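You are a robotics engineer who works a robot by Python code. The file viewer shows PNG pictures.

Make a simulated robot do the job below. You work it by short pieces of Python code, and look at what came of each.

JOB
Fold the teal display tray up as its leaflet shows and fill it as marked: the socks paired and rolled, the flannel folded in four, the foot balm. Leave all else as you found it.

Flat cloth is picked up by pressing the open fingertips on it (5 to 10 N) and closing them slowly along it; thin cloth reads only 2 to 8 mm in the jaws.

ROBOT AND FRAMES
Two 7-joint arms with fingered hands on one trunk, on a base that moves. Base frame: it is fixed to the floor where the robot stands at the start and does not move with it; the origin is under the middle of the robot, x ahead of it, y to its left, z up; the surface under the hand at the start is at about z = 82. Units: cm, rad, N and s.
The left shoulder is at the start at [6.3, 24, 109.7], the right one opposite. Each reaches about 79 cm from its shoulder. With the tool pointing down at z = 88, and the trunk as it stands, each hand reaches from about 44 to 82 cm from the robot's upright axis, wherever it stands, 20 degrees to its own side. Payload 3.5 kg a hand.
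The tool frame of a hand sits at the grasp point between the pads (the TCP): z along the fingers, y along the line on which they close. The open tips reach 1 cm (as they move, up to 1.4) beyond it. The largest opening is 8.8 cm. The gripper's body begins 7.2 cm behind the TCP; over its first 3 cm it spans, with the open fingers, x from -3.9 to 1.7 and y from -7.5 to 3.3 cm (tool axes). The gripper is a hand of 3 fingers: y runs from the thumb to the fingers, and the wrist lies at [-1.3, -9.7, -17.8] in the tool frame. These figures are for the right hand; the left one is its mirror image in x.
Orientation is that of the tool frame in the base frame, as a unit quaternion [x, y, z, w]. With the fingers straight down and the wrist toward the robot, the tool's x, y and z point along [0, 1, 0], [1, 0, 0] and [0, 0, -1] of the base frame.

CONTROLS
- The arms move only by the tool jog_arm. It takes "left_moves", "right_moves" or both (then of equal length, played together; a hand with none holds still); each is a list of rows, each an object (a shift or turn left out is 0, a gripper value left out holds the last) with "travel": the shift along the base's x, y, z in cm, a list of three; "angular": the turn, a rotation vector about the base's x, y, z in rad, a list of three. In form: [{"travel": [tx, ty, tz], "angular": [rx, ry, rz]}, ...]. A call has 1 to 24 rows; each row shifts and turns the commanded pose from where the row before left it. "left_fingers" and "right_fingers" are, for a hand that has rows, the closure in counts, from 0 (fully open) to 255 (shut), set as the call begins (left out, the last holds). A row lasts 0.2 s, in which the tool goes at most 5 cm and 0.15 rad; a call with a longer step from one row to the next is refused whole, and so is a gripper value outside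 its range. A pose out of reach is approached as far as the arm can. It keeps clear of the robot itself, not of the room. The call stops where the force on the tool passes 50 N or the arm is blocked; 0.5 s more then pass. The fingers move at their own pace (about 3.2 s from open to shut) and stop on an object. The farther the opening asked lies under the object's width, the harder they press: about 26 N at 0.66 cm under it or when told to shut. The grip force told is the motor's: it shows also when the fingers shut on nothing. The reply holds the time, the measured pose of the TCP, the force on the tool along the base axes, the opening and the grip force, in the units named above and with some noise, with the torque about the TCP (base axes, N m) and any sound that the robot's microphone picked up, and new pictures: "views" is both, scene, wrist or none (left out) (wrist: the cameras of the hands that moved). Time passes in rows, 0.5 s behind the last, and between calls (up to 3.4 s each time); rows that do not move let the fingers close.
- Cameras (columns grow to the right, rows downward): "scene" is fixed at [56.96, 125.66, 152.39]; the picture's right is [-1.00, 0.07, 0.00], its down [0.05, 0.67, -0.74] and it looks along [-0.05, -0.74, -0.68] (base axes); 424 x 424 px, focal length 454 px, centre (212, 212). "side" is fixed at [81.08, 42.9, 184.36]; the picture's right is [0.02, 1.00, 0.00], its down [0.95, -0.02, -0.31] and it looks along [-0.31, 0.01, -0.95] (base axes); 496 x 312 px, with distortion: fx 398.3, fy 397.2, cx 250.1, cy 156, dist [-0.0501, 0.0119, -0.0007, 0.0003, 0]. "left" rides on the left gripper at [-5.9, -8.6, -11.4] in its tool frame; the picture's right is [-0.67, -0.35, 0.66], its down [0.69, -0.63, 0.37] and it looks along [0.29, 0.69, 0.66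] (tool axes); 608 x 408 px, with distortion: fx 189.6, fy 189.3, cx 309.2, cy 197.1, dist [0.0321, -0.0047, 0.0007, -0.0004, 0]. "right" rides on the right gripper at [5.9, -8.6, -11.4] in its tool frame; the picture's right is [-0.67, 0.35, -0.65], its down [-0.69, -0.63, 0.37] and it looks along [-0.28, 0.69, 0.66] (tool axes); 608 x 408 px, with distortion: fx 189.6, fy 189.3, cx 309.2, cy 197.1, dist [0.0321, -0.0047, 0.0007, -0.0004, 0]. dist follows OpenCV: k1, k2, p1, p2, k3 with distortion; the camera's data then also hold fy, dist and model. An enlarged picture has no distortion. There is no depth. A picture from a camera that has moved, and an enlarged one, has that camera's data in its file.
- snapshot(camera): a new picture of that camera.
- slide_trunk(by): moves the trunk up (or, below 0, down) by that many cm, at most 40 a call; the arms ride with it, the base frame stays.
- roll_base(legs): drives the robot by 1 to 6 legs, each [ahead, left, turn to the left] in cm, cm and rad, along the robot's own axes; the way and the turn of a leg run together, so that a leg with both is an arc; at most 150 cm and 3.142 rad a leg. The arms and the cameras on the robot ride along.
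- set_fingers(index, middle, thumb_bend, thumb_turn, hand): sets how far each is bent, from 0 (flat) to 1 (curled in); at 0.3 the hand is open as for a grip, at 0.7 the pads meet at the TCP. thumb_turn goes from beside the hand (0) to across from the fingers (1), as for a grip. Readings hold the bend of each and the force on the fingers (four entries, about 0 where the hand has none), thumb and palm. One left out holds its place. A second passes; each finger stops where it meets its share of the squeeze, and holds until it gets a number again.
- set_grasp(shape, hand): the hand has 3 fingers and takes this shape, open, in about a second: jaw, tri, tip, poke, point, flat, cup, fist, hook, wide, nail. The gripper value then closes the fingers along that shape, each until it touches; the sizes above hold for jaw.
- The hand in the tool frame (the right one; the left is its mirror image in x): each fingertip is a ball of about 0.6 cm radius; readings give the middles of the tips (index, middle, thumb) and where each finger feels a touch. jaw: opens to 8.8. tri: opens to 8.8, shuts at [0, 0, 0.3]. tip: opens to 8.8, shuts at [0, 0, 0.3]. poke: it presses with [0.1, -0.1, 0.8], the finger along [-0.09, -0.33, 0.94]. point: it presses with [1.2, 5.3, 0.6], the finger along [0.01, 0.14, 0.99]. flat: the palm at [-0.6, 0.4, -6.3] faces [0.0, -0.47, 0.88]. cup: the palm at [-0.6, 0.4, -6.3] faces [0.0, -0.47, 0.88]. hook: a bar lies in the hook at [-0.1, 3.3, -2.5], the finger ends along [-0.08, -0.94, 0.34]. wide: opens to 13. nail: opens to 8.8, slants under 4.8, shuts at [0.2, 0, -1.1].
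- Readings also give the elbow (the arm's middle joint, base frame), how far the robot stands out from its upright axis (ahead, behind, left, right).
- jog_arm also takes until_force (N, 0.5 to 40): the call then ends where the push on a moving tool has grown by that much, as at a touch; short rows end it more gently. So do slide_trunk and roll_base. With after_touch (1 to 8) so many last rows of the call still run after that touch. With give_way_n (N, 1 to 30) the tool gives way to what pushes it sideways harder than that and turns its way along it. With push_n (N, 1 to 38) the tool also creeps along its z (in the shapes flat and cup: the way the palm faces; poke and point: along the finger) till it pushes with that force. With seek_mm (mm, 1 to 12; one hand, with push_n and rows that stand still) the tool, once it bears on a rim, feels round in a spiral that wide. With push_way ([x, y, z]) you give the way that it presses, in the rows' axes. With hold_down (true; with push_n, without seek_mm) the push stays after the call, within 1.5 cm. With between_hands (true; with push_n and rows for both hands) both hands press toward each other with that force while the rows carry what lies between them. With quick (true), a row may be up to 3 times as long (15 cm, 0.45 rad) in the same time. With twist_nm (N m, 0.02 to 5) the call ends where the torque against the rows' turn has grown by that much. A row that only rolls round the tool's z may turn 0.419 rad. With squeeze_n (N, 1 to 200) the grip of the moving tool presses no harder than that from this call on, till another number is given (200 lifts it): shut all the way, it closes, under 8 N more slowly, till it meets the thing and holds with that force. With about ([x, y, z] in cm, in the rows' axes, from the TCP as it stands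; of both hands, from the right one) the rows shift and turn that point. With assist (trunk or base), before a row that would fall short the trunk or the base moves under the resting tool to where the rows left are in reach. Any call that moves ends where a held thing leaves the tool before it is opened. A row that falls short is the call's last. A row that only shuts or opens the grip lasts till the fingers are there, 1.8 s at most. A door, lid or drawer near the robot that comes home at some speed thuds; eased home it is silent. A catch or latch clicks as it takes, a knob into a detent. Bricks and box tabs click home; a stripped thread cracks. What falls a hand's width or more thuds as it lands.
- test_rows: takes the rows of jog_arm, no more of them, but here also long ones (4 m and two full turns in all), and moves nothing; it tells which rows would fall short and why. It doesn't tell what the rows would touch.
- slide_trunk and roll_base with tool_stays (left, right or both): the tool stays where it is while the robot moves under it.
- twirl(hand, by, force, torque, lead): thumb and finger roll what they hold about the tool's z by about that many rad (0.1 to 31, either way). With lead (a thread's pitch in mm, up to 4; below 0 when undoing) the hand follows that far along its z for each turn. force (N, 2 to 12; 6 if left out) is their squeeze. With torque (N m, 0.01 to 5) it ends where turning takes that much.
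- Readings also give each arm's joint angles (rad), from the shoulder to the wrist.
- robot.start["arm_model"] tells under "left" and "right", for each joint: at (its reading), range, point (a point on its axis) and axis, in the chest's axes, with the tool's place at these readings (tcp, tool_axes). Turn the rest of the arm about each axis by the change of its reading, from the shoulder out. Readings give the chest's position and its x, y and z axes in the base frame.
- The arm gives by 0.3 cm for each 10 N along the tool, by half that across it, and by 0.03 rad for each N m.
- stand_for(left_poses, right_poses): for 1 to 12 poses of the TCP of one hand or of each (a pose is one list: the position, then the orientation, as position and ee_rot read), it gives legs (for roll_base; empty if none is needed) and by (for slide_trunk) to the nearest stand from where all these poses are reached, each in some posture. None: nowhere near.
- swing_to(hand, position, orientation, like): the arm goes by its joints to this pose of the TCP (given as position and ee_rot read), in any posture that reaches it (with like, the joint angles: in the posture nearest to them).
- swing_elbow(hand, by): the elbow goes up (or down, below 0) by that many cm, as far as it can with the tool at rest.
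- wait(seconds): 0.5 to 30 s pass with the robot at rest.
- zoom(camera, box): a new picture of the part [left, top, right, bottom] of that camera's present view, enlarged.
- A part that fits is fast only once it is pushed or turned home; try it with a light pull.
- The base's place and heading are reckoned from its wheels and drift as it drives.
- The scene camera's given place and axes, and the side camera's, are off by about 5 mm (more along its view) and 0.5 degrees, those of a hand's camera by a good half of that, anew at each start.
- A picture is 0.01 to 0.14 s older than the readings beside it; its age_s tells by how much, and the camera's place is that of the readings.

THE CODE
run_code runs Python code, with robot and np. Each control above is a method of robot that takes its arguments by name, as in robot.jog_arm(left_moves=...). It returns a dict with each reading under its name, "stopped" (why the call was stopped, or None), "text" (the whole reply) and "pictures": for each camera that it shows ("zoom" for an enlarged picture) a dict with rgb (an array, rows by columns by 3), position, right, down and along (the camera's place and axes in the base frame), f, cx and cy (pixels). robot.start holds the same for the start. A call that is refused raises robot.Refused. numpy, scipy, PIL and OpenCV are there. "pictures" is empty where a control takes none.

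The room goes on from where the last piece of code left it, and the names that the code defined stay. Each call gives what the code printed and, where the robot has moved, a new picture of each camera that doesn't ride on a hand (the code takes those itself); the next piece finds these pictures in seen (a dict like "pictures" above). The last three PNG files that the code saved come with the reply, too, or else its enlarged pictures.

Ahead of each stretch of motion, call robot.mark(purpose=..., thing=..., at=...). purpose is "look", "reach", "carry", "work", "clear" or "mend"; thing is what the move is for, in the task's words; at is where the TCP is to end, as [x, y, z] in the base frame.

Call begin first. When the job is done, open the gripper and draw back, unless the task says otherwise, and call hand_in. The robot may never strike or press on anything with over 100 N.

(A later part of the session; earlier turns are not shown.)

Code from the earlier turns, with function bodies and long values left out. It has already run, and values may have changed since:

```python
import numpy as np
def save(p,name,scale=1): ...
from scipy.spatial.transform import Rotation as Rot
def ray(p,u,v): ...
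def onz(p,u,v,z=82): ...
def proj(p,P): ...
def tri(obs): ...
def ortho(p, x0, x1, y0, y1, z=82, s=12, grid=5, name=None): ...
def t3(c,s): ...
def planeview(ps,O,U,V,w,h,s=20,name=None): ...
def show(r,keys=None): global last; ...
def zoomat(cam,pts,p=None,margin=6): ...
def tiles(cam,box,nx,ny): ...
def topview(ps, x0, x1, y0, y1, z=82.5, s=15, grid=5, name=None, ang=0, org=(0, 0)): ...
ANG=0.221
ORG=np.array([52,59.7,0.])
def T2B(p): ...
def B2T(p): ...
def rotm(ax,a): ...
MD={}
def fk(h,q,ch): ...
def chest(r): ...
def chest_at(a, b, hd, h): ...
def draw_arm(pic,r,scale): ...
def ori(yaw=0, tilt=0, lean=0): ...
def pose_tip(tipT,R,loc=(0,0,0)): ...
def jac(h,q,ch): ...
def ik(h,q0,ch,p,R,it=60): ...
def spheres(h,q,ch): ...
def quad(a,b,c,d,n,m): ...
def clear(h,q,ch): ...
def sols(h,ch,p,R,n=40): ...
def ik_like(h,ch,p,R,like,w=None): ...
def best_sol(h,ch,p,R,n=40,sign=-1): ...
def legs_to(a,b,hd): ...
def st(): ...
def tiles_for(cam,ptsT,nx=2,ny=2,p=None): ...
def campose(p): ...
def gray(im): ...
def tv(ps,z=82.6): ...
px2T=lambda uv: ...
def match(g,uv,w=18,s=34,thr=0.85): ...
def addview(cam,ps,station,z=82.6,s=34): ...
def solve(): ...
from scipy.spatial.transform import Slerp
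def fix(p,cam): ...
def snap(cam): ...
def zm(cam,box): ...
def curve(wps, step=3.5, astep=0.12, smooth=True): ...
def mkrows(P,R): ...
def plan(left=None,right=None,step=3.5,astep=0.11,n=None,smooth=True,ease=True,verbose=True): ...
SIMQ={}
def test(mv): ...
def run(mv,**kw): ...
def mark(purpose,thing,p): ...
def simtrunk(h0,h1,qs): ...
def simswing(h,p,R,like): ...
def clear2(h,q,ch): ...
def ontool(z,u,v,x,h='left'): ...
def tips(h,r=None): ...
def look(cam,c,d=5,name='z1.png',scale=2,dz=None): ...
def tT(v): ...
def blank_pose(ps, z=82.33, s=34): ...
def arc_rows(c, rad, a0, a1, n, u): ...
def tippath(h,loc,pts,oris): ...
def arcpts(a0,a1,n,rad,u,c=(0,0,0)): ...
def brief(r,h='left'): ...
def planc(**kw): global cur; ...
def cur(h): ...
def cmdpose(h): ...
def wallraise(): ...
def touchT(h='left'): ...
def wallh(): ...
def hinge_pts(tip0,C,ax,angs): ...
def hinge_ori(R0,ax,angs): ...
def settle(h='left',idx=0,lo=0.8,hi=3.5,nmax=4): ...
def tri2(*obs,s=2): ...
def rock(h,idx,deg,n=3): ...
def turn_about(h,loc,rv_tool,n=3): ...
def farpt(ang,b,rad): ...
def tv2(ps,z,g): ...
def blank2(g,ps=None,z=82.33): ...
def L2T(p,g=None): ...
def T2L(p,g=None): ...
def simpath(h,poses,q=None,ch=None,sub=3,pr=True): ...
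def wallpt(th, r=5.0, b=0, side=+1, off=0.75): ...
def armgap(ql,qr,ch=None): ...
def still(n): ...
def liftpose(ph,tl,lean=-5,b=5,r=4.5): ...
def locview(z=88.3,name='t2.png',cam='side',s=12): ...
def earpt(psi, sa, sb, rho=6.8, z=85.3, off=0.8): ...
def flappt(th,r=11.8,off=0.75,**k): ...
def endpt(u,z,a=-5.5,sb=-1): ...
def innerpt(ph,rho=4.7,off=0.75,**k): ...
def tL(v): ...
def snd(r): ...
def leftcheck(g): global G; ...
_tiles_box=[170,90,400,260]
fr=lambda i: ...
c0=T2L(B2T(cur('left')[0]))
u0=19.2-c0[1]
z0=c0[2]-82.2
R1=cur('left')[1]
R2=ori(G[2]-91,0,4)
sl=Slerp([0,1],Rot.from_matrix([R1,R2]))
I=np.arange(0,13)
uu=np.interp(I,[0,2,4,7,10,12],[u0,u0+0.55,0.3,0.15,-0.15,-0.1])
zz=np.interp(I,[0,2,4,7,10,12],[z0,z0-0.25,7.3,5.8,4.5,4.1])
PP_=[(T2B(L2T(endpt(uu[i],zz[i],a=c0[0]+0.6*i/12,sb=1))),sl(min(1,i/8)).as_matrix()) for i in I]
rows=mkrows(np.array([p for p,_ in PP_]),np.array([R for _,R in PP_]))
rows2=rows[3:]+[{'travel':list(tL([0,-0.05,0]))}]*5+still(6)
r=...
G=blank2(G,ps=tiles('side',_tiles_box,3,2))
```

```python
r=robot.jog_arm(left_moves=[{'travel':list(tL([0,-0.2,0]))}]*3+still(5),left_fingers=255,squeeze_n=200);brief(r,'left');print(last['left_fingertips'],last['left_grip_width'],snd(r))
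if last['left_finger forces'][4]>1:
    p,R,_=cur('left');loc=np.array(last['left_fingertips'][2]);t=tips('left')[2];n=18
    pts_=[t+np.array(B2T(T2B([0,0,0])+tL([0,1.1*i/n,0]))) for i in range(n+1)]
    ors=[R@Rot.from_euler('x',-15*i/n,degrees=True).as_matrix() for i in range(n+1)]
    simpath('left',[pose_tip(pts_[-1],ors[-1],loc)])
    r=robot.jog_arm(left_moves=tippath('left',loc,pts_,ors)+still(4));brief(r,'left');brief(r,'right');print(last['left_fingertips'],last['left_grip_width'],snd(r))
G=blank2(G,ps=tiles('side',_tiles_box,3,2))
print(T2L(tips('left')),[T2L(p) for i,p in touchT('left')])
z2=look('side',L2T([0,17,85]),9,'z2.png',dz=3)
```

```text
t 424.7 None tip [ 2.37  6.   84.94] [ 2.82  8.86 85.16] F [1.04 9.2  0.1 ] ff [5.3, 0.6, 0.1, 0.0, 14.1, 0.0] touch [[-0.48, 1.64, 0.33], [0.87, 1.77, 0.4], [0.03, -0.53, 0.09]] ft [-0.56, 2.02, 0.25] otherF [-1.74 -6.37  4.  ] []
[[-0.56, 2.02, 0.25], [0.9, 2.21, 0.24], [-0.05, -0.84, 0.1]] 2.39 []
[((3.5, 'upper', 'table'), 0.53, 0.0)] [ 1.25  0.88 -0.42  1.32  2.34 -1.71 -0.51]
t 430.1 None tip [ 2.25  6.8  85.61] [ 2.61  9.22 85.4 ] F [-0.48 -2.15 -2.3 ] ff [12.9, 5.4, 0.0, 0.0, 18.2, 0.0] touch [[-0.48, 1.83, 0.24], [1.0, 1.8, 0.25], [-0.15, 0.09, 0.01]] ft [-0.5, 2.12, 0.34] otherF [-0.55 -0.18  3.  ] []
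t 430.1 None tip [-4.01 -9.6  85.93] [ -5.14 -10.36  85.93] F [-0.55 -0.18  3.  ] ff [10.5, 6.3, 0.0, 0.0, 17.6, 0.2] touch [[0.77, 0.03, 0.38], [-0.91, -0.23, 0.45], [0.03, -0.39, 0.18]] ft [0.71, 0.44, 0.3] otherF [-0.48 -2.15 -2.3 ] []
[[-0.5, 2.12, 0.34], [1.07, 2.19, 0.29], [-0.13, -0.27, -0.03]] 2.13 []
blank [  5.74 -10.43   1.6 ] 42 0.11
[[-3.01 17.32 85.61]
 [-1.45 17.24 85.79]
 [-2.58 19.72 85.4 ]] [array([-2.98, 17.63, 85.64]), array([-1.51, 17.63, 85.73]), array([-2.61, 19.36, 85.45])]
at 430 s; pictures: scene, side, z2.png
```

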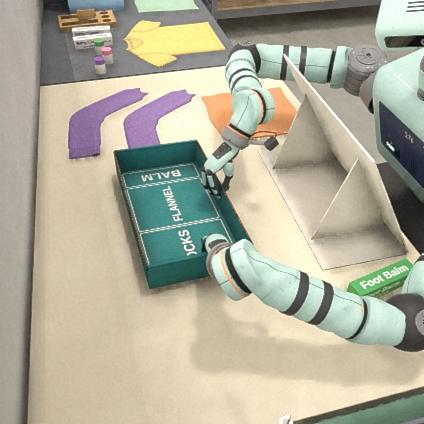

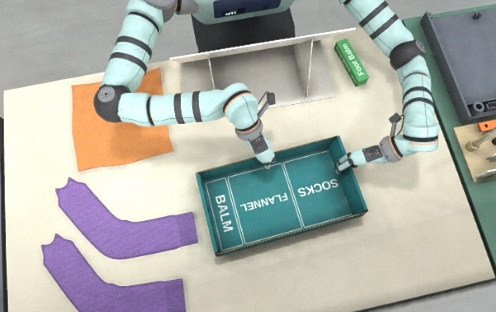

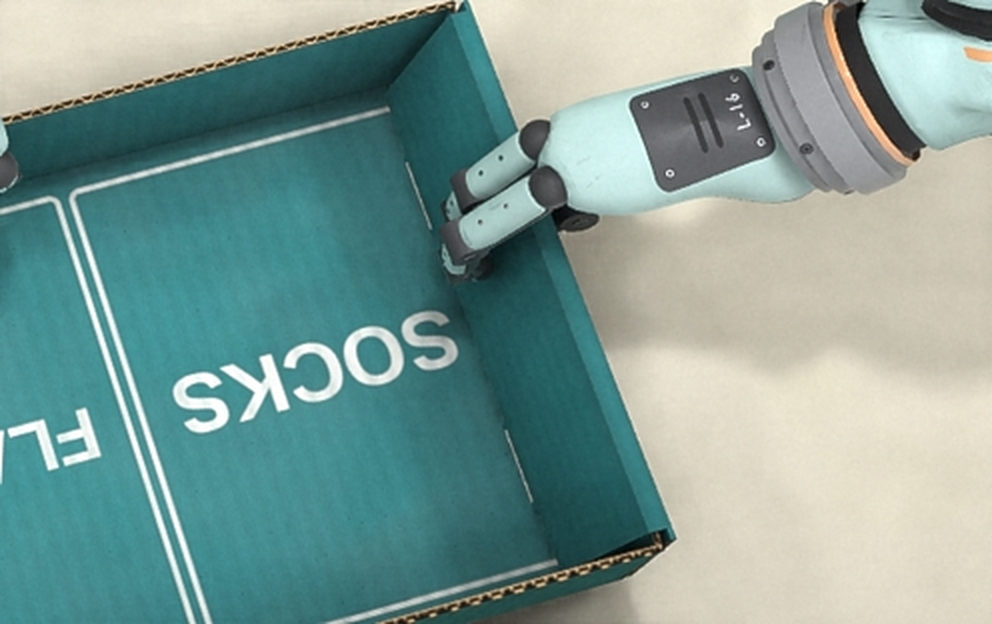

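```python
st()
p,R,_=cur('left');loc=np.array(last['left_fingertips'][2]);t=tips('left')[2];n=10
pts_=[t+np.array(B2T(T2B([0,0,0])+tL([0,0.6*i/n,0.15*i/n]))) for i in range(n+1)]
ors=[R@Rot.from_euler('x',-5*i/n,degrees=True).as_matrix() for i in range(n+1)]
simpath('left',[pose_tip(pts_[-1],ors[-1],loc)])
r=robot.jog_arm(left_moves=tippath('left',loc,pts_,ors)+still(4));brief(r,'left');brief(r,'right');print(last['left_fingertips'],last['left_grip_width'],snd(r))
print(T2L(tips('left')),[T2L(p) for i,p in touchT('left')])
z2=look('side',L2T([0,17,85]),9,'z2.png',dz=3)
```

```text
robot T [-60.92  -5.28] -0.036 trunk [-10.0, 35.5]
  left T [ 2.74  8.95 85.45] q [ 1.25  0.86 -0.39  1.33  2.31 -1.72 -0.49] elbT [-22.72  32.98  91.  ] (3.2, 'upper', 'table')
  right T [ -4.33 -10.4   86.12] q [ 1.7   0.92 -1.12  1.97  1.49 -1.57  1.79] elbT [-21.84 -43.37 101.2 ] (4.0, 'upper', 'stand')
[((2.3, 'upper', 'table'), 0.48, 0.01)] [ 1.2   0.86 -0.34  1.3   2.38 -1.72 -0.56]
t 433.1 None tip [ 2.28  7.41 86.01] [ 2.62  9.53 85.69] F [-3.76 -8.07 -5.2 ] ff [15.1, 6.0, 0.1, 0.1, 14.5, 0.0] touch [[-0.42, 1.85, 0.16], [0.92, 1.73, 0.1], [-0.1, 0.32, -0.01]] ft [-0.42, 2.01, 0.28] otherF [2.43 6.73 2.5 ] []
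t 433.1 None tip [-3.95 -9.42 85.93] [ -5.08 -10.19  85.92] F [2.43 6.73 2.5 ] ff [10.5, 9.2, 0.1, 0.0, 17.0, 0.1] touch [[0.71, -0.01, 0.39], [-1.0, -0.21, 0.32], [0.09, -0.38, 0.17]] ft [0.71, 0.44, 0.3] otherF [-3.76 -8.07 -5.2 ] []
[[-0.42, 2.01, 0.28], [0.96, 2.01, 0.16], [-0.09, -0.1, -0.11]] 2.16 []
[[-2.96 17.93 86.01]
 [-1.59 17.94 86.22]
 [-2.56 20.04 85.69]] [array([-2.96, 18.12, 86.07]), array([-1.62, 18.22, 86.18]), array([-2.58, 19.61, 85.74])]
at 433 s; pictures: scene, side, z2.png
```

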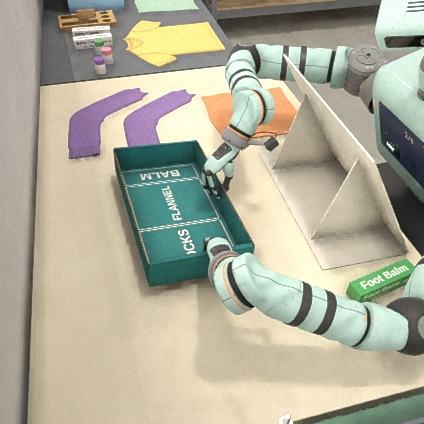

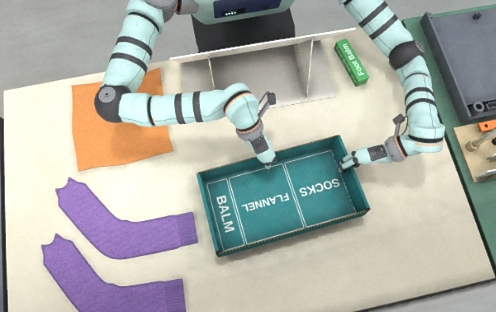

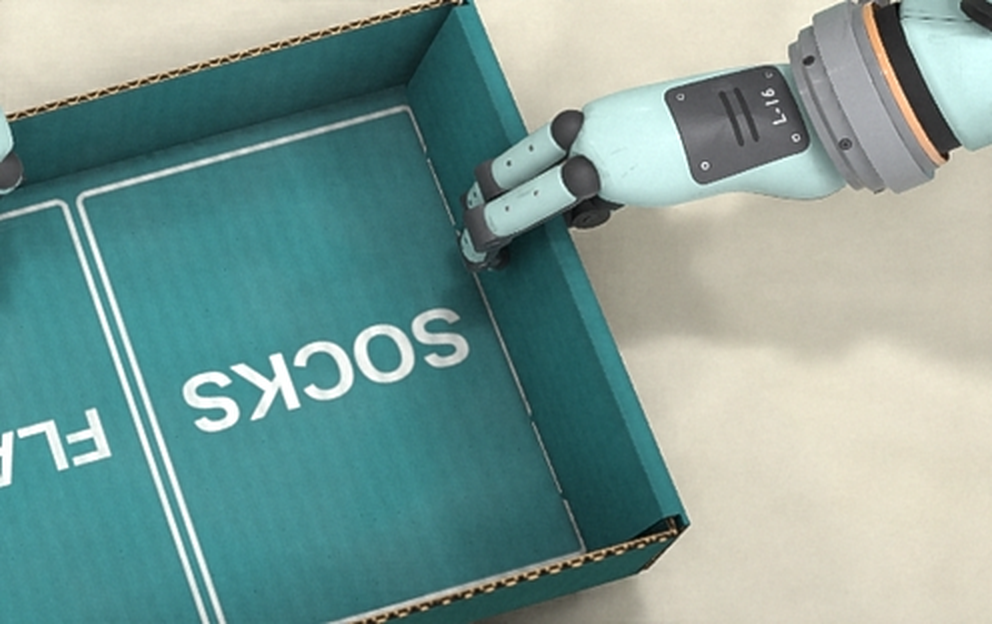

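```python
p,R,_=cur('left')
Rg=ori(G[2]-91,-4,4)
tgt=pose_tip(L2T(endpt(0.75,2.15,a=-2.3,sb=1)),Rg)
mv=plan(left=[tgt],n=9)
mark('mend','left inner wall of the tray',tgt[0])
r=robot.jog_arm(left_moves=[{'travel':list(tL([0,-0.15,-0.15]))}]*2+[dict(travel=list(np.array(x['travel'])-2/9*tL([0,-0.15,-0.15])),angular=x['angular']) for x in mv['left_moves']],left_fingers=178);brief(r,'left');brief(r,'right');print(last['left_fingertips'],last['left_grip_width'],snd(r))
G=blank2(G,ps=tiles('side',_tiles_box,3,2))
print(T2L(tips('left')),[T2L(p) for i,p in touchT('left')])
z2=look('side',L2T([0,17,85]),9,'z2.png',dz=3)
```

```text
sim left 9 rows; worst (2.6, 'upper', 'table', 1) margin 0.50 err 0.02 q [ 1.4   0.85 -0.59  1.34  2.17 -1.82 -0.3 ] elb [-20.54  31.02  94.1 ]
Traceback (most recent call last):
  File "code134", line 6, in <module>
    r=robot.jog_arm(left_moves=[{'travel':list(tL([0,-0.15,-0.15]))}]*2+[dict(travel=list(np.array(x['travel'])-2/9*tL([0,-0.15,-0.15])),angular=x['angular']) for x in mv['left_moves']],left_fingers=178);brief(r,'left');brief(r,'right');print(last['left_fingertips'],last['left_grip_width'],snd(r))
                                                                                                                ~~~^~~~~~~~~~~~~~~~~~~~
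TypeError: can't multiply sequence by non-int of type 'float'
at 433 s; pictures: none, as the robot has not moved
```

```python
d=np.array(tL([0,-0.15,-0.15]))
r=robot.jog_arm(left_moves=[{'travel':list(d)}]*2+[dict(travel=list(np.array(x['travel'])-2/9*d),angular=x['angular']) for x in mv['left_moves']],left_fingers=178);brief(r,'left');brief(r,'right');print(last['left_fingertips'],last['left_grip_width'],snd(r))
G=blank2(G,ps=tiles('side',_tiles_box,3,2))
print(T2L(tips('left')),[T2L(p) for i,p in touchT('left')])
z2=look('side',L2T([0,17,85]),9,'z2.png',dz=3)
```

```text
t 436.1 None tip [ 2.29  6.72 84.29] [ 2.84  9.1  84.82] F [-0.98  9.34  5.8 ] ff [1.1, 1.3, 0.0, 0.0, 9.0, 0.0] touch [[-0.49, 1.31, 0.46], [0.88, 1.19, 0.25], [0.0, -0.4, 0.01]] ft [-0.6, 1.67, 0.27] otherF [-0.12 -3.25  3.4 ] []
t 436.1 None tip [-4.11 -9.79 85.92] [ -5.09 -10.61  85.97] F [-0.12 -3.25  3.4 ] ff [12.4, 6.5, 0.0, 0.0, 19.0, 0.1] touch [[0.66, 0.02, 0.28], [-0.91, -0.21, 0.32], [0.01, -0.36, 0.24]] ft [0.58, 0.31, 0.3] otherF [-0.98  9.34  5.8 ] []
[[-0.6, 1.67, 0.27], [0.94, 1.67, 0.07], [0.02, -0.73, -0.05]] 2.16 []
blank [  5.69 -10.62   1.45] 45 0.07
[[-2.96 17.42 84.29]
 [-1.44 17.39 84.59]
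 [-2.35 19.78 84.82]] [array([-2.84, 17.79, 84.13]), array([-1.48, 17.88, 84.45]), array([-2.37, 19.46, 84.74])]
at 436 s; pictures: scene, side, z2.png
```

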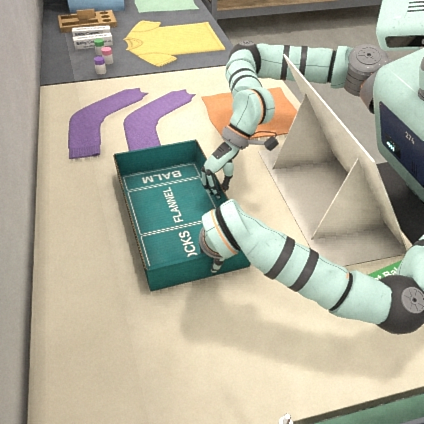

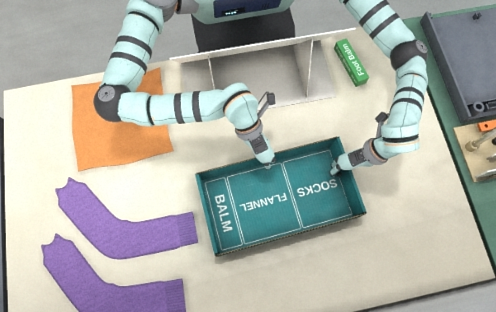

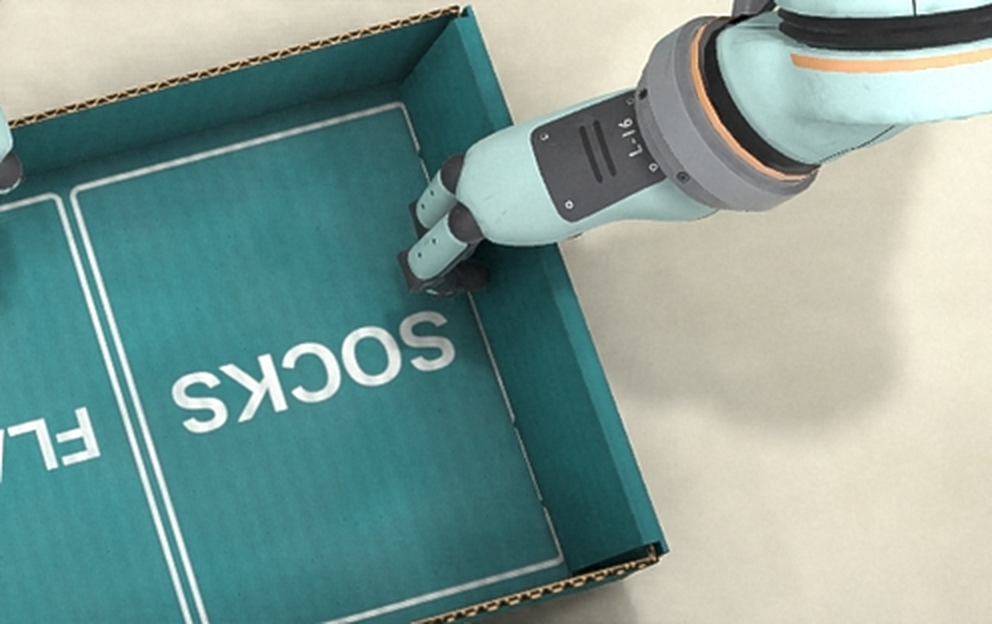

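```python
p,R,_=cur('left');loc=np.array(last['left_fingertips'][2]);t=tips('left')[2];n=14
pts_=[t+np.array(B2T(T2B([0,0,0])+tL([0,0.65*min(1,i/8),0.12*min(1,i/4)]))) for i in range(n+1)]
ors=[R@Rot.from_euler('x',-13*max(0,i-2)/(n-2),degrees=True).as_matrix() for i in range(n+1)]
mark('work','left inner wall of the tray',pose_tip(pts_[-1],ors[-1],loc)[0])
r=robot.jog_arm(left_moves=tippath('left',loc,pts_,ors)+still(4),left_fingers=255,squeeze_n=200);brief(r,'left');brief(r,'right');print(last['left_fingertips'],last['left_grip_width'],snd(r))
print(T2L(tips('left')),[T2L(p) for i,p in touchT('left')])
z2=look('side',L2T([0,17,85]),9,'z2.png',dz=3)
```

```text
t 440.0 None tip [ 2.21  7.5  84.44] [ 2.67  9.12 84.58] F [-0.11  0.43 -1.8 ] ff [13.7, 6.1, 0.1, 0.0, 20.8, 0.0] touch [[-0.68, 0.97, 0.17], [0.74, 1.01, 0.1], [-0.07, 0.05, 0.02]] ft [-0.73, 1.27, 0.34] otherF [-1.47 -0.59  3.5 ] []
t 440.0 None tip [-4.11 -9.75 85.91] [ -5.09 -10.57  85.96] F [-1.47 -0.59  3.5 ] ff [11.1, 7.1, 0.0, 0.1, 19.4, 0.0] touch [[0.64, -0.1, 0.27], [-1.13, -0.33, 0.35], [0.0, -0.53, 0.2]] ft [0.58, 0.31, 0.3] otherF [-0.11  0.43 -1.8 ] []
[[-0.73, 1.27, 0.34], [0.78, 1.28, 0.19], [-0.24, -0.31, -0.01]] 1.35 []
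[[-3.02 18.2  84.44]
 [-1.52 18.2  84.69]
 [-2.52 19.81 84.58]] [array([-2.97, 18.52, 84.57]), array([-1.56, 18.48, 84.74]), array([-2.35, 19.45, 84.61])]
at 440 s; pictures: scene, side, z2.png
```

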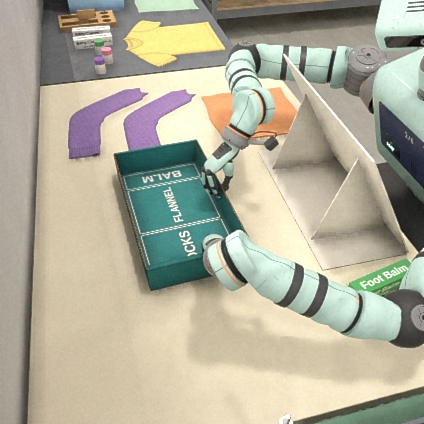

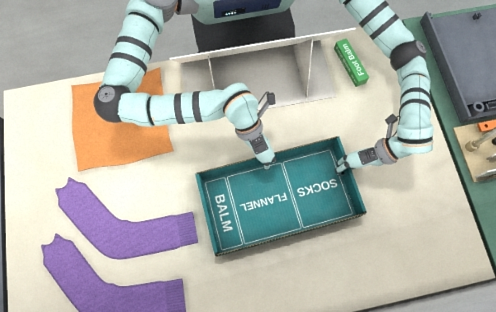

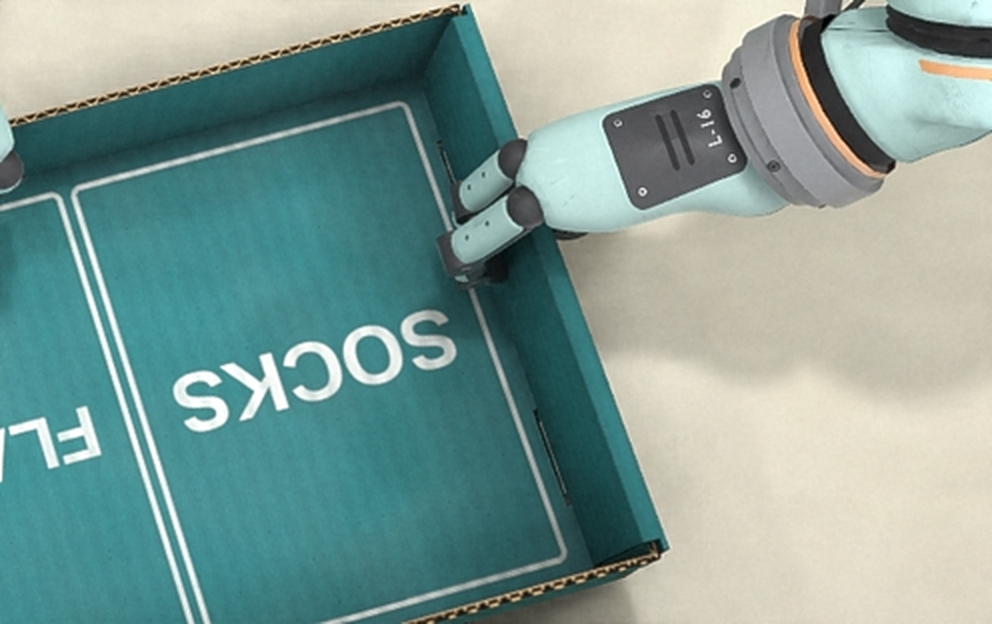

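```python
p,R,_=cur('left');loc=np.array([0,0.5,0.15]);t=B2T(p+R@loc);n=12
pts_=[t+np.array([0,0,-1.15*i/n]) for i in range(n+1)]
ors=[R@Rot.from_euler('x',10*min(1,i/8),degrees=True).as_matrix() for i in range(n+1)]
mark('work','left inner wall of the tray',pose_tip(pts_[-1],ors[-1],loc)[0])
r=robot.jog_arm(left_moves=tippath('left',loc,pts_,ors)+still(2));brief(r,'left');brief(r,'right');print(last['left_fingertips'],last['left_grip_width'],snd(r))
z2=look('side',L2T([0,17,85]),9,'z2.png',dz=3)
```

```text
t 442.9 None tip [ 2.22  7.57 84.2 ] [ 2.73  9.09 84.35] F [ 3.48  2.7  18.4 ] ff [16.2, 6.7, 0.0, 0.0, 24.0, 0.0] touch [[-0.74, 0.9, 0.15], [0.89, 0.85, 0.11], [-0.02, -0.06, 0.05]] ft [-0.66, 1.15, 0.18] otherF [1.6  0.26 3.1 ] []
t 442.9 None tip [-4.11 -9.76 85.92] [ -5.09 -10.58  85.97] F [1.6  0.26 3.1 ] ff [12.3, 8.1, 0.0, 0.0, 18.6, 0.0] touch [[0.69, 0.05, 0.28], [-1.06, -0.32, 0.32], [0.04, -0.4, 0.19]] ft [0.58, 0.31, 0.3] otherF [ 3.48  2.7  18.4 ] []
[[-0.66, 1.15, 0.18], [0.95, 1.33, 0.09], [-0.11, -0.36, 0.08]] 1.43 []
at 443 s; pictures: scene, side, z2.png
```

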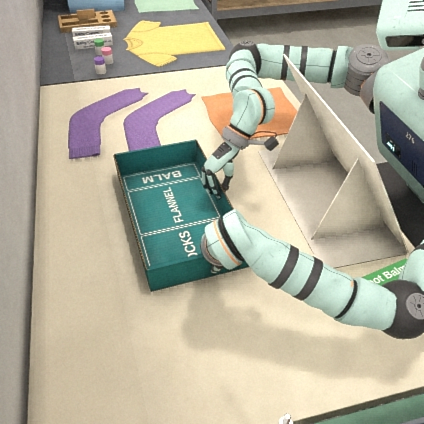

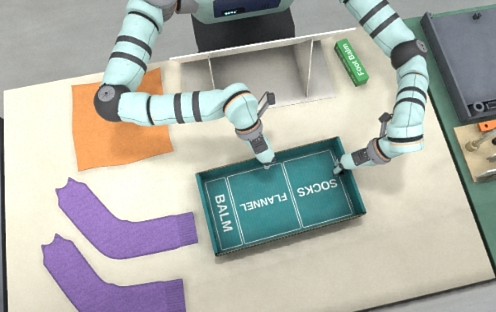

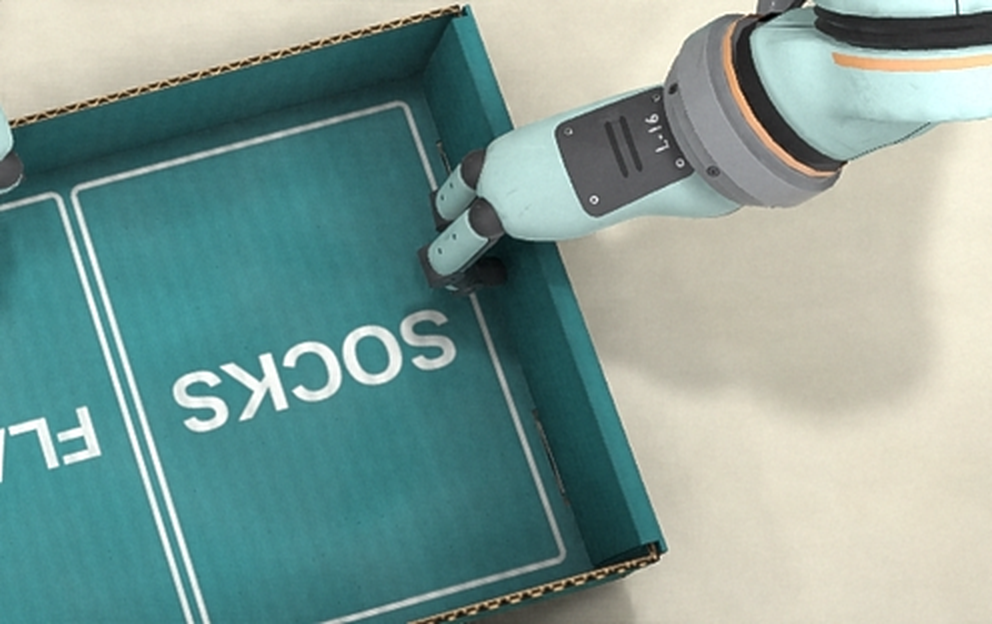

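```python
rows=turn_about('left',[0,0.5,0.15],[4,0,0],n=6)
for r_ in rows: r_['travel']=list(np.array(r_['travel'])+[0,0,-0.1])
r=robot.jog_arm(left_moves=rows+still(2));brief(r,'left');print(last['left_fingertips'],last['left_grip_width'],snd(r))
z2=look('side',L2T([5.5,18,83]),3,'z2.png',dz=1)
```

```text
t 444.6 None tip [ 2.22  7.52 84.04] [ 2.73  9.03 84.29] F [ 4.13  2.86 25.5 ] ff [17.3, 6.5, 0.0, 0.1, 25.6, 0.0] touch [[-0.71, 0.87, 0.15], [0.77, 0.84, 0.12], [-0.04, -0.16, -0.06]] ft [-0.66, 1.15, 0.18] otherF [2.57 0.96 2.2 ] []
[[-0.66, 1.15, 0.18], [0.71, 1.19, 0.17], [-0.11, -0.36, 0.08]] 1.48 ['heard: click, click']
at 445 s; pictures: scene, side, z2.png
```

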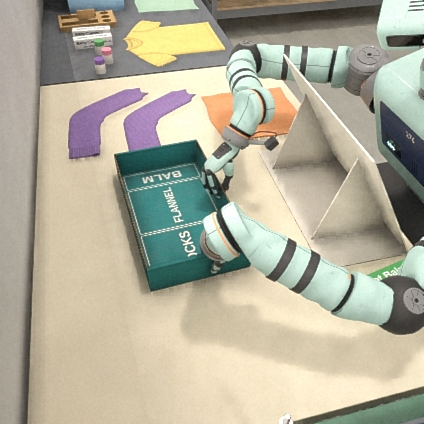

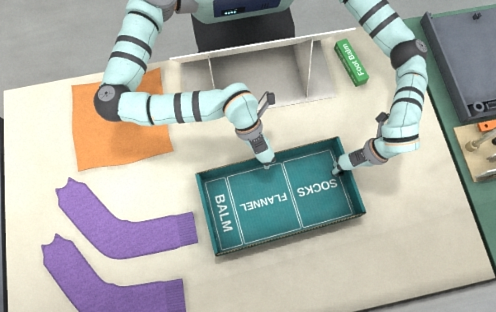

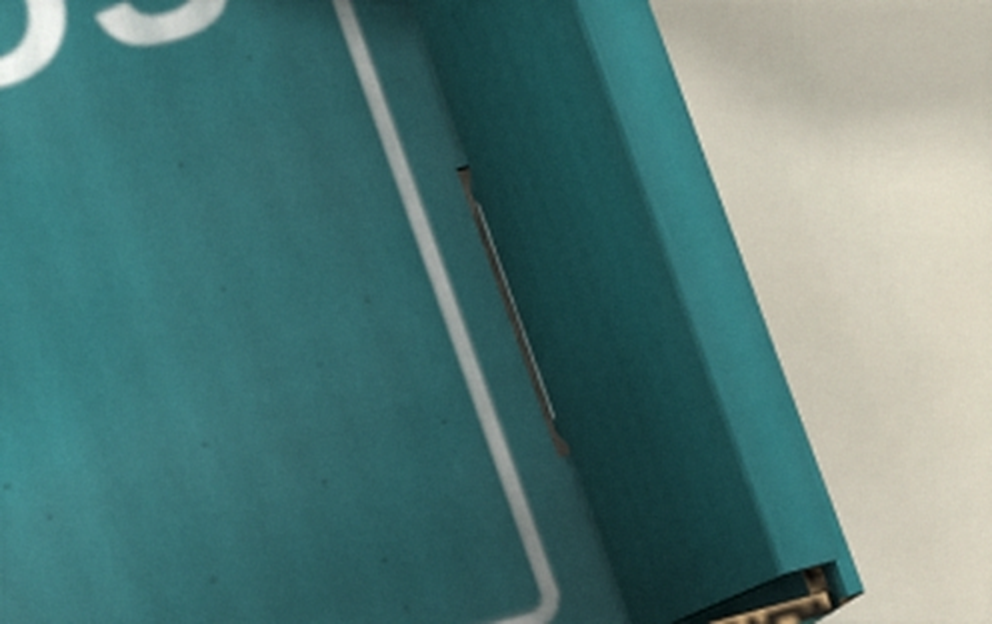

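```python
ps=tiles('side',[20,60,240,312],3,3)
a=topview(ps,-44,32,-82,-24,z=82.5,s=12,grid=2,ang=ANG,org=ORG,name='t1.png')
ps=tiles('scene',[55,75,215,170],3,2)
a=topview(ps,-20,32,-82,-24,z=82.5,s=15,grid=2,ang=ANG,org=ORG,name='t2.png')
z=zm('scene',[120,80,200,160]);save(z,'z1.png',2)
```

```text
at 445 s; pictures: t1.png, t2.png, z1.png
```

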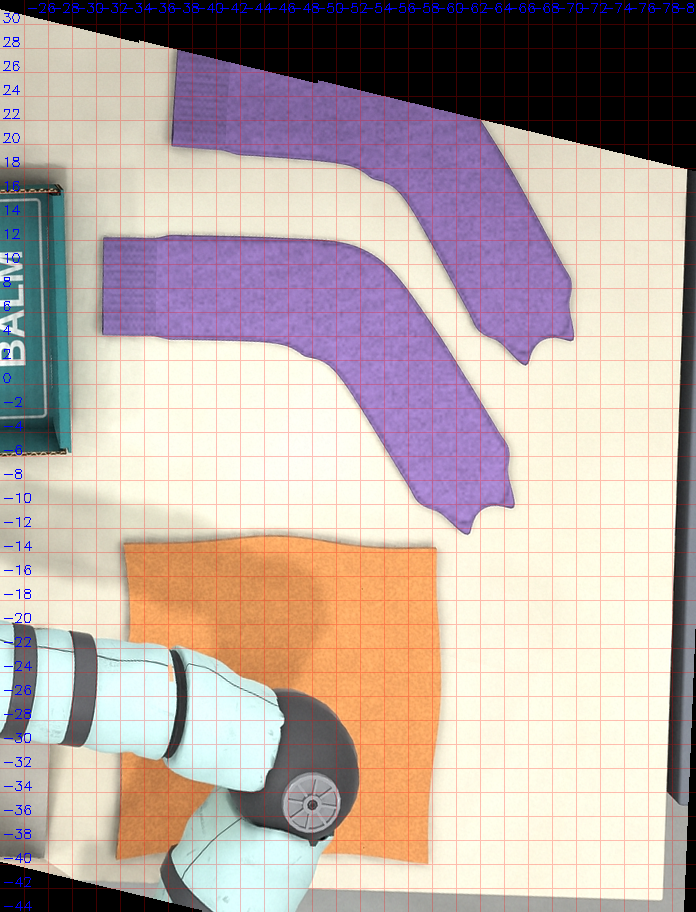

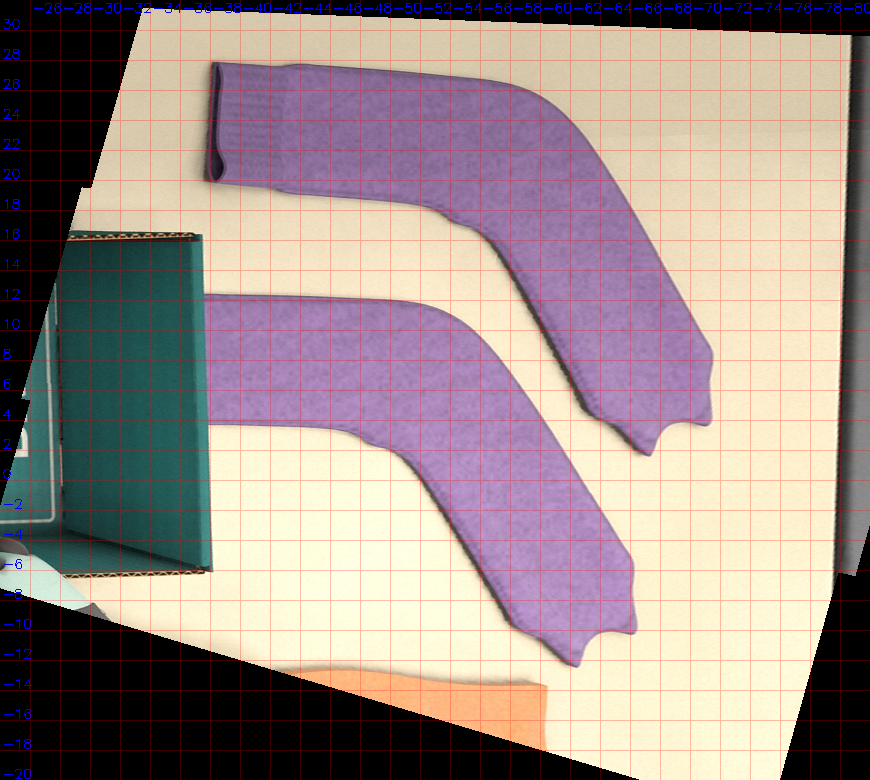

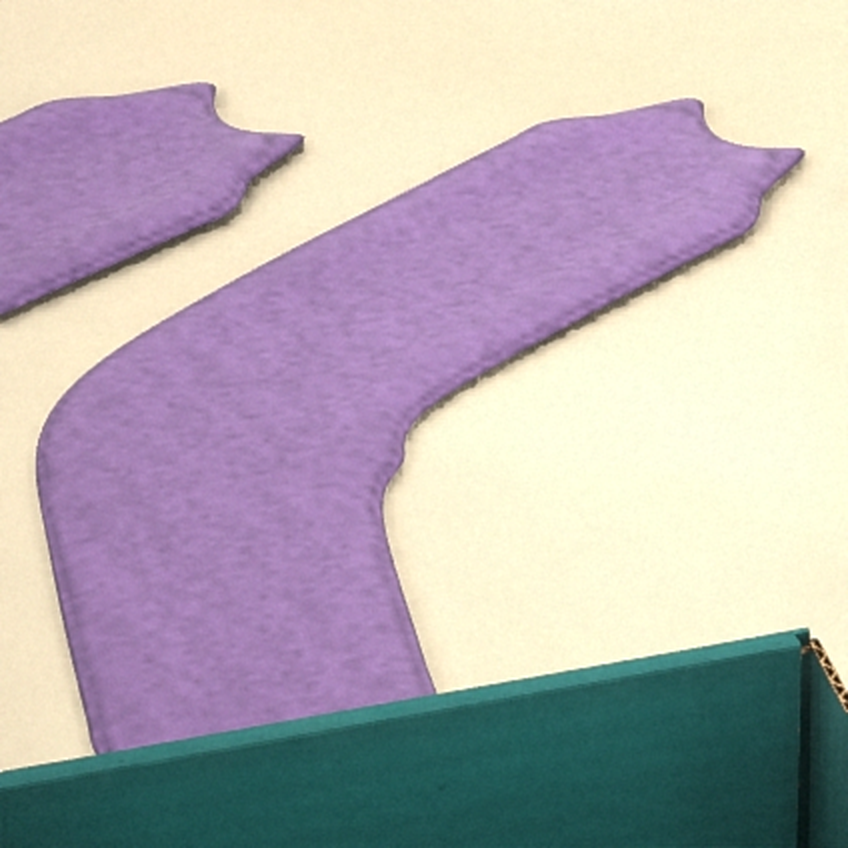

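```python
def reach(h,ch,T,o,loc=(0,0,0),q0=None):
    p,R=pose_tip(T,ori(*o),loc);q=np.array([1.45,0.9,-0.8,1.5,1.6,-1.4,0.5]) if q0 is None else q0
    p0,R0=fk(h,q,ch)[:2];sl=Slerp([0,1],Rot.from_matrix([R0,R]))
    for t in np.linspace(0,1,13)[1:]: q,e=ik(h,q,ch,p0+(p-p0)*t,sl(t).as_matrix())
    lo,hi=MD[h]['rng'].T
    return (round(float(e),1),round(float(np.minimum(q-lo,hi-q).min()),2),round(float(q[3]),2),clear(h,q,ch))
for b_ in (-25,-33,-42):
    ch=chest_at(-61,b_,-0.036,-8);print('b',b_)
    for nm,T,o in [('far toe',[7,-67.5,82.6],(30,0,0)),('peel',[15,-58,100],(35,15,-5)),('top',[13,-38,125],(45,40,-20)),('top2',[8,-34,124],(60,30,-30)),('drape',[8,-52,104],(50,15,-15)),('near toe',[-7,-62,83],(34,0,0)),('leg',[8,-48,83],(88,10,-15)),('cuff',[8,-37,84],(88,-20,-15))]:
        print('  ',nm,reach('right',ch,T,o))
```

```text
b -25
   far toe (0.0, 0.89, 0.92, (3.5, 'palm', 'table'))
   peel (0.0, 0.63, 0.66, (14.9, 'upper', 'table'))
   top (0.0, 0.91, 0.94, (16.6, 'upper', 'table'))
   top2 (0.0, 0.94, 1.11, (16.7, 'upper', 'table'))
   drape (0.0, 0.93, 1.26, (14.4, 'upper', 'table'))
   near toe (0.0, 0.73, 1.79, (3.9, 'palm', 'table'))
   leg (0.0, 0.63, 0.86, (4.0, 'palm', 'table'))
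   cuff (0.0, 0.86, 0.89, (3.8, 'palm', 'table'))
b -33
   far toe (0.0, 1.03, 1.17, (3.5, 'palm', 'table'))
   peel (0.0, 0.84, 0.88, (14.5, 'upper', 'table'))
   top (0.0, 0.84, 0.88, (16.9, 'upper', 'table'))
   top2 (0.0, 0.85, 1.02, (16.9, 'upper', 'table'))
   drape (0.0, 1.07, 1.34, (14.5, 'upper', 'table'))
   near toe (0.0, 0.58, 1.94, (3.9, 'palm', 'table'))
   leg (0.0, 0.75, 0.96, (4.0, 'palm', 'table'))
   cuff (0.0, 0.65, 0.68, (3.8, 'palm', 'table'))
b -42
   far toe (0.0, 1.18, 1.32, (3.5, 'palm', 'table'))
   peel (0.0, 0.92, 0.95, (14.5, 'upper', 'table'))
   top (0.0, 0.59, 0.62, (17.2, 'upper', 'table'))
   top2 (0.0, 0.72, 0.75, (17.2, 'upper', 'table'))
   drape (0.0, 1.17, 1.34, (14.8, 'upper', 'table'))
   near toe (0.0, 0.49, 2.02, (3.9, 'palm', 'table'))
   leg (0.0, 0.89, 0.95, (4.0, 'palm', 'table'))
   cuff (1.5, 0.04, 0.07, (3.4, 'palm', 'table'))
at 445 s; pictures: none, as the robot has not moved
```

```python
pl,Rl,_=cur('left');pr_,Rr_,_=cur('right')
wl=[(pl+np.array([0,0,7.5]),Rl),pose_tip([-8,30,98],ori(-35,0,0)),pose_tip([-24,49,104],ori(15,10,0))]
wr=[(pr_+np.array([0,0,5.5]),Rr_),pose_tip([-1,-28,94],ori(20,0,3)),pose_tip([5,-45,91],ori(30,0,0))]
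mv=plan(left=wl,right=wr,n=19)
for b_ in (-5.3,-12,-19,-27):
    ch=chest_at(-60.9,b_,-0.036,-8);print(b_,clear('left',SIMQ['left'],ch),clear('right',SIMQ['right'],ch))
print(legs_to(-60.9,-27,-0.036))
```

```text
sim left 19 rows; worst (6.0, 'upper', 'stand', 1) margin 0.04 err 2.31 q [ 2.37  2.53 -1.41  2.03  2.15 -1.69  0.75] elb [-58.09  45.18 103.34]
 sim right 19 rows; worst (4.2, 'upper', 'stand', 1) margin 0.56 err 0.01 q [ 1.44  1.31 -0.74  1.22  2.1  -1.46  0.08] elb [-30.56 -53.66 101.62]
-5.3 (14.2, 'upper', 'stand') (10.8, 'upper', 'stand')
-12 (13.8, 'upper', 'stand') (14.3, 'upper', 'stand')
-19 (13.5, 'upper', 'stand') (14.4, 'upper', 'table')
-27 (11.3, 'palm', 'stand') (14.4, 'upper', 'table')
[0.7997845567616358, -21.71051569912697, 0.0]
at 445 s; pictures: none, as the robot has not moved
```

```python
for T_,o in [([-12,48,102],(0,10,-10)),([-12,45,100],(-10,15,-15)),([-15,46,100],(-10,20,-20)),([-10,42,104],(-15,20,-15))]:
    wl=[(pl+np.array([0,0,7.5]),Rl),pose_tip([-7,28,97],ori(-40,5,-5)),pose_tip(T_,ori(*o))]
    mv=plan(left=wl,n=19)
    print([clear('left',SIMQ['left'],chest_at(-60.9,b_,-0.036,-8)) for b_ in (-5.3,-12,-19,-27)])
```

```text
sim left 19 rows; worst (6.0, 'upper', 'stand', 1) margin 0.39 err 0.01 q [ 0.02  1.49  1.02  1.57  2.19 -1.75  0.59] elb [-46.73  48.22  99.43]
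[(13.8, 'upper', 'table'), (13.8, 'upper', 'table'), (13.7, 'upper', 'stand'), (9.1, 'cam', 'stand')]
 sim left 19 rows; worst (6.0, 'upper', 'stand', 1) margin 0.39 err 0.02 q [ 0.06  1.4   0.97  1.6   2.31 -1.68  0.41] elb [-47.03  48.07  96.47]
[(11.2, 'upper', 'table'), (11.2, 'upper', 'table'), (11.2, 'upper', 'table'), (8.5, 'cam', 'stand')]
 sim left 19 rows; worst (6.0, 'upper', 'stand', 1) margin 0.33 err 0.02 q [-0.03  1.3   1.1   1.61  2.41 -1.69  0.35] elb [-49.51  47.82  94.21]
[(10.5, 'upper', 'table'), (10.5, 'upper', 'table'), (10.5, 'upper', 'table'), (10.5, 'upper', 'table')]
 sim left 19 rows; worst (6.0, 'upper', 'stand', 1) margin 0.35 err 0.02 q [ 0.13  1.48  0.9   1.57  2.38 -1.59  0.35] elb [-45.37  48.07  98.76]
[(12.7, 'upper', 'table'), (12.7, 'upper', 'table'), (12.7, 'upper', 'table'), (8.2, 'cam', 'stand')]
at 445 s; pictures: none, as the robot has not moved
```

```python
wl=[(pl+np.array([0,0,7.5]),Rl),pose_tip([-6,27,97],ori(-42,5,-5)),pose_tip([-10,42,103],ori(-15,18,-15))]
wr=[(pr_+np.array([0,0,5.5]),Rr_),pose_tip([-1,-28,94],ori(20,0,3)),pose_tip([5,-45,91],ori(30,0,0))]
mv=plan(left=wl,right=wr,n=19)
mv['left_moves']=[{'travel':[0,0,0.35]}]*3+mv['left_moves'];mv['right_moves']=[{'travel':[0,0,0.05]}]*3+mv['right_moves']
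mark('clear','teal display tray',wr[-1][0])
r=robot.jog_arm(**mv,left_fingers=100,right_fingers=85,squeeze_n=200);show(r);st();print(snd(r))
ok=all(clear('left',cur('left')[2],chest_at(-60.9,b_,-0.036,-8))[0]>3 for b_ in (-12,-19,-27));print(ok)
G=blank2(G,ps=tiles('side',_tiles_box,3,2))
z2=look('side',L2T([0,14,85]),12,'z2.png',dz=3)
if ok:
    mark('reach','socks',T2B([7,-67.5,83]))
    r=robot.roll_base(legs=[legs_to(-60.9,-27,-0.036)]);show(r);st()
```

```text
sim left 19 rows; worst (6.0, 'upper', 'stand', 1) margin 0.34 err 0.02 q [ 0.11  1.49  0.89  1.57  2.38 -1.59  0.35] elb [-45.5   48.09  98.98]
 sim right 19 rows; worst (4.2, 'upper', 'stand', 1) margin 0.56 err 0.01 q [ 1.44  1.31 -0.74  1.22  2.1  -1.46  0.08] elb [-30.56 -53.66 101.62]
t 450.3 stopped None
  left [33.07, 98.64, 102.84] [0.725, 0.66, 0.008, 0.198] F [0.2, -1.3, -3.0] w 5.3 gf 0.0 elb [-2.7, 96.9, 99.0]
  right [66.83, 16.89, 90.88] [0.403, 0.915, -0.004, -0.003] F [0.5, 0.6, -2.6] w 6.06 gf 0.0 elb [33.9, 0.8, 101.7]
   left joints allow a turn about the tool's z of [0.698, -2.094]
   right joints allow a turn about the tool's z of [2.618, -0.698]
 robot T [-60.92  -5.28] -0.036 trunk [-10.0, 35.5]
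  left T [ -9.93  42.14 102.84] q [ 0.13  1.5   0.88  1.56  2.4  -1.61  0.35] elbT [-45.22  48.29  99.  ] (11.8, 'upper', 'table')
  right T [  5.09 -45.02  90.88] q [ 1.44  1.32 -0.73  1.23  2.1  -1.47  0.09] elbT [-30.57 -53.5  101.7 ] (9.1, 'upper', 'stand')
[]
True
blank [  5.73 -10.47   1.51] 44 0.03
t 452.4 stopped None
  left [37.88, 77.29, 102.84] [0.726, 0.659, 0.007, 0.197] F [-1.0, 1.8, -1.6] w 5.3 gf 0.0 elb [2.1, 75.7, 99.0]
  right [71.52, -4.47, 90.82] [0.404, 0.915, -0.004, -0.003] F [-0.3, -0.2, -2.9] w 6.06 gf 0.1 elb [38.5, -20.5, 101.7]
 robot T [-61.15 -27.16] -0.038 trunk [-10.0, 35.5]
  left T [ -9.92  20.26 102.84] q [ 0.13  1.5   0.88  1.56  2.4  -1.61  0.35] elbT [-45.18  26.55  99.  ] (6.7, 'cam', 'stand')
  right T [  4.98 -66.89  90.82] q [ 1.44  1.32 -0.73  1.23  2.1  -1.47  0.1 ] elbT [-30.75 -75.29 101.7 ] (11.7, 'palm', 'table')
at 452 s; pictures: scene, side, z2.png
```

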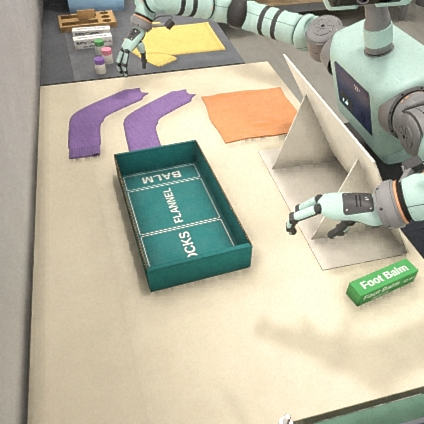

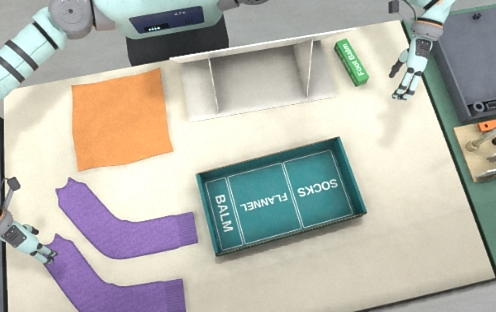

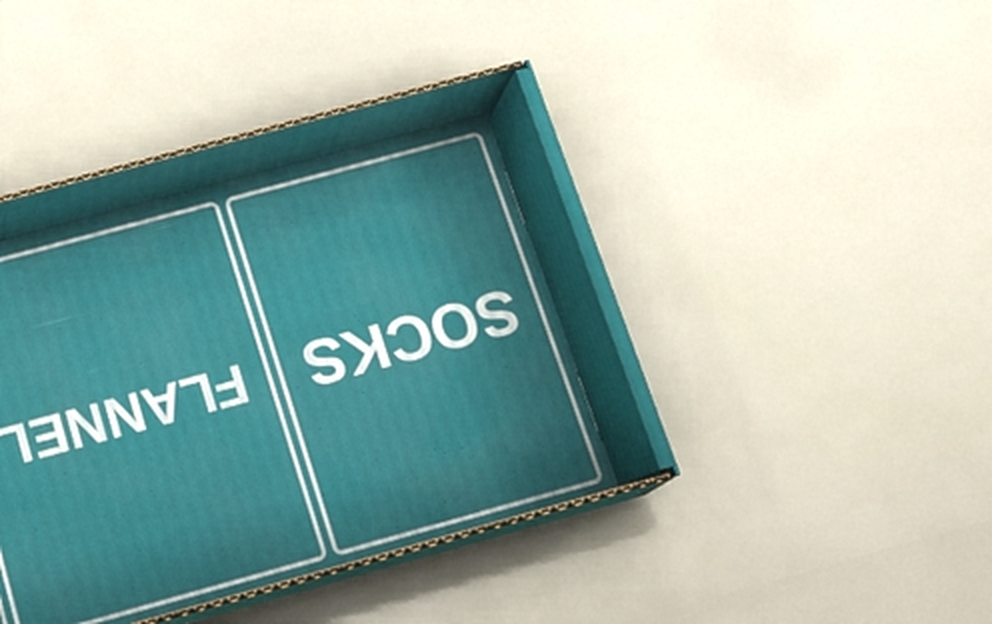

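```python
from PIL import Image, ImageDraw
def lookmark(cam,c,d,name,pts,dz=None):
    z=look(cam,c,d,None,dz=dz);im=Image.fromarray(z['rgb']).resize((z['rgb'].shape[1]*2,z['rgb'].shape[0]*2),Image.BICUBIC);dr=ImageDraw.Draw(im)
    for p in pts:
        u,v=np.array(proj(z,T2B(p))).ravel()[:2]*2;dr.ellipse([u-4,v-4,u+4,v+4],outline=(255,0,0),width=2)
    im.save(name);return z
tp=tips('right');print(tp,last['right_fingertips'])
z1=lookmark('scene',tp.mean(0),5,'z1.png',tp);z2=lookmark('side',tp.mean(0),5,'z2.png',tp)
```

```text
[[  7.78 -64.74  90.37]
 [  8.45 -65.91  90.51]
 [  1.86 -68.59  90.6 ]] [[0.48, 3.5, 0.42], [-0.87, 3.5, 0.27], [0.07, -3.55, 0.25]]
at 452 s; pictures: z1.png, z2.png
```

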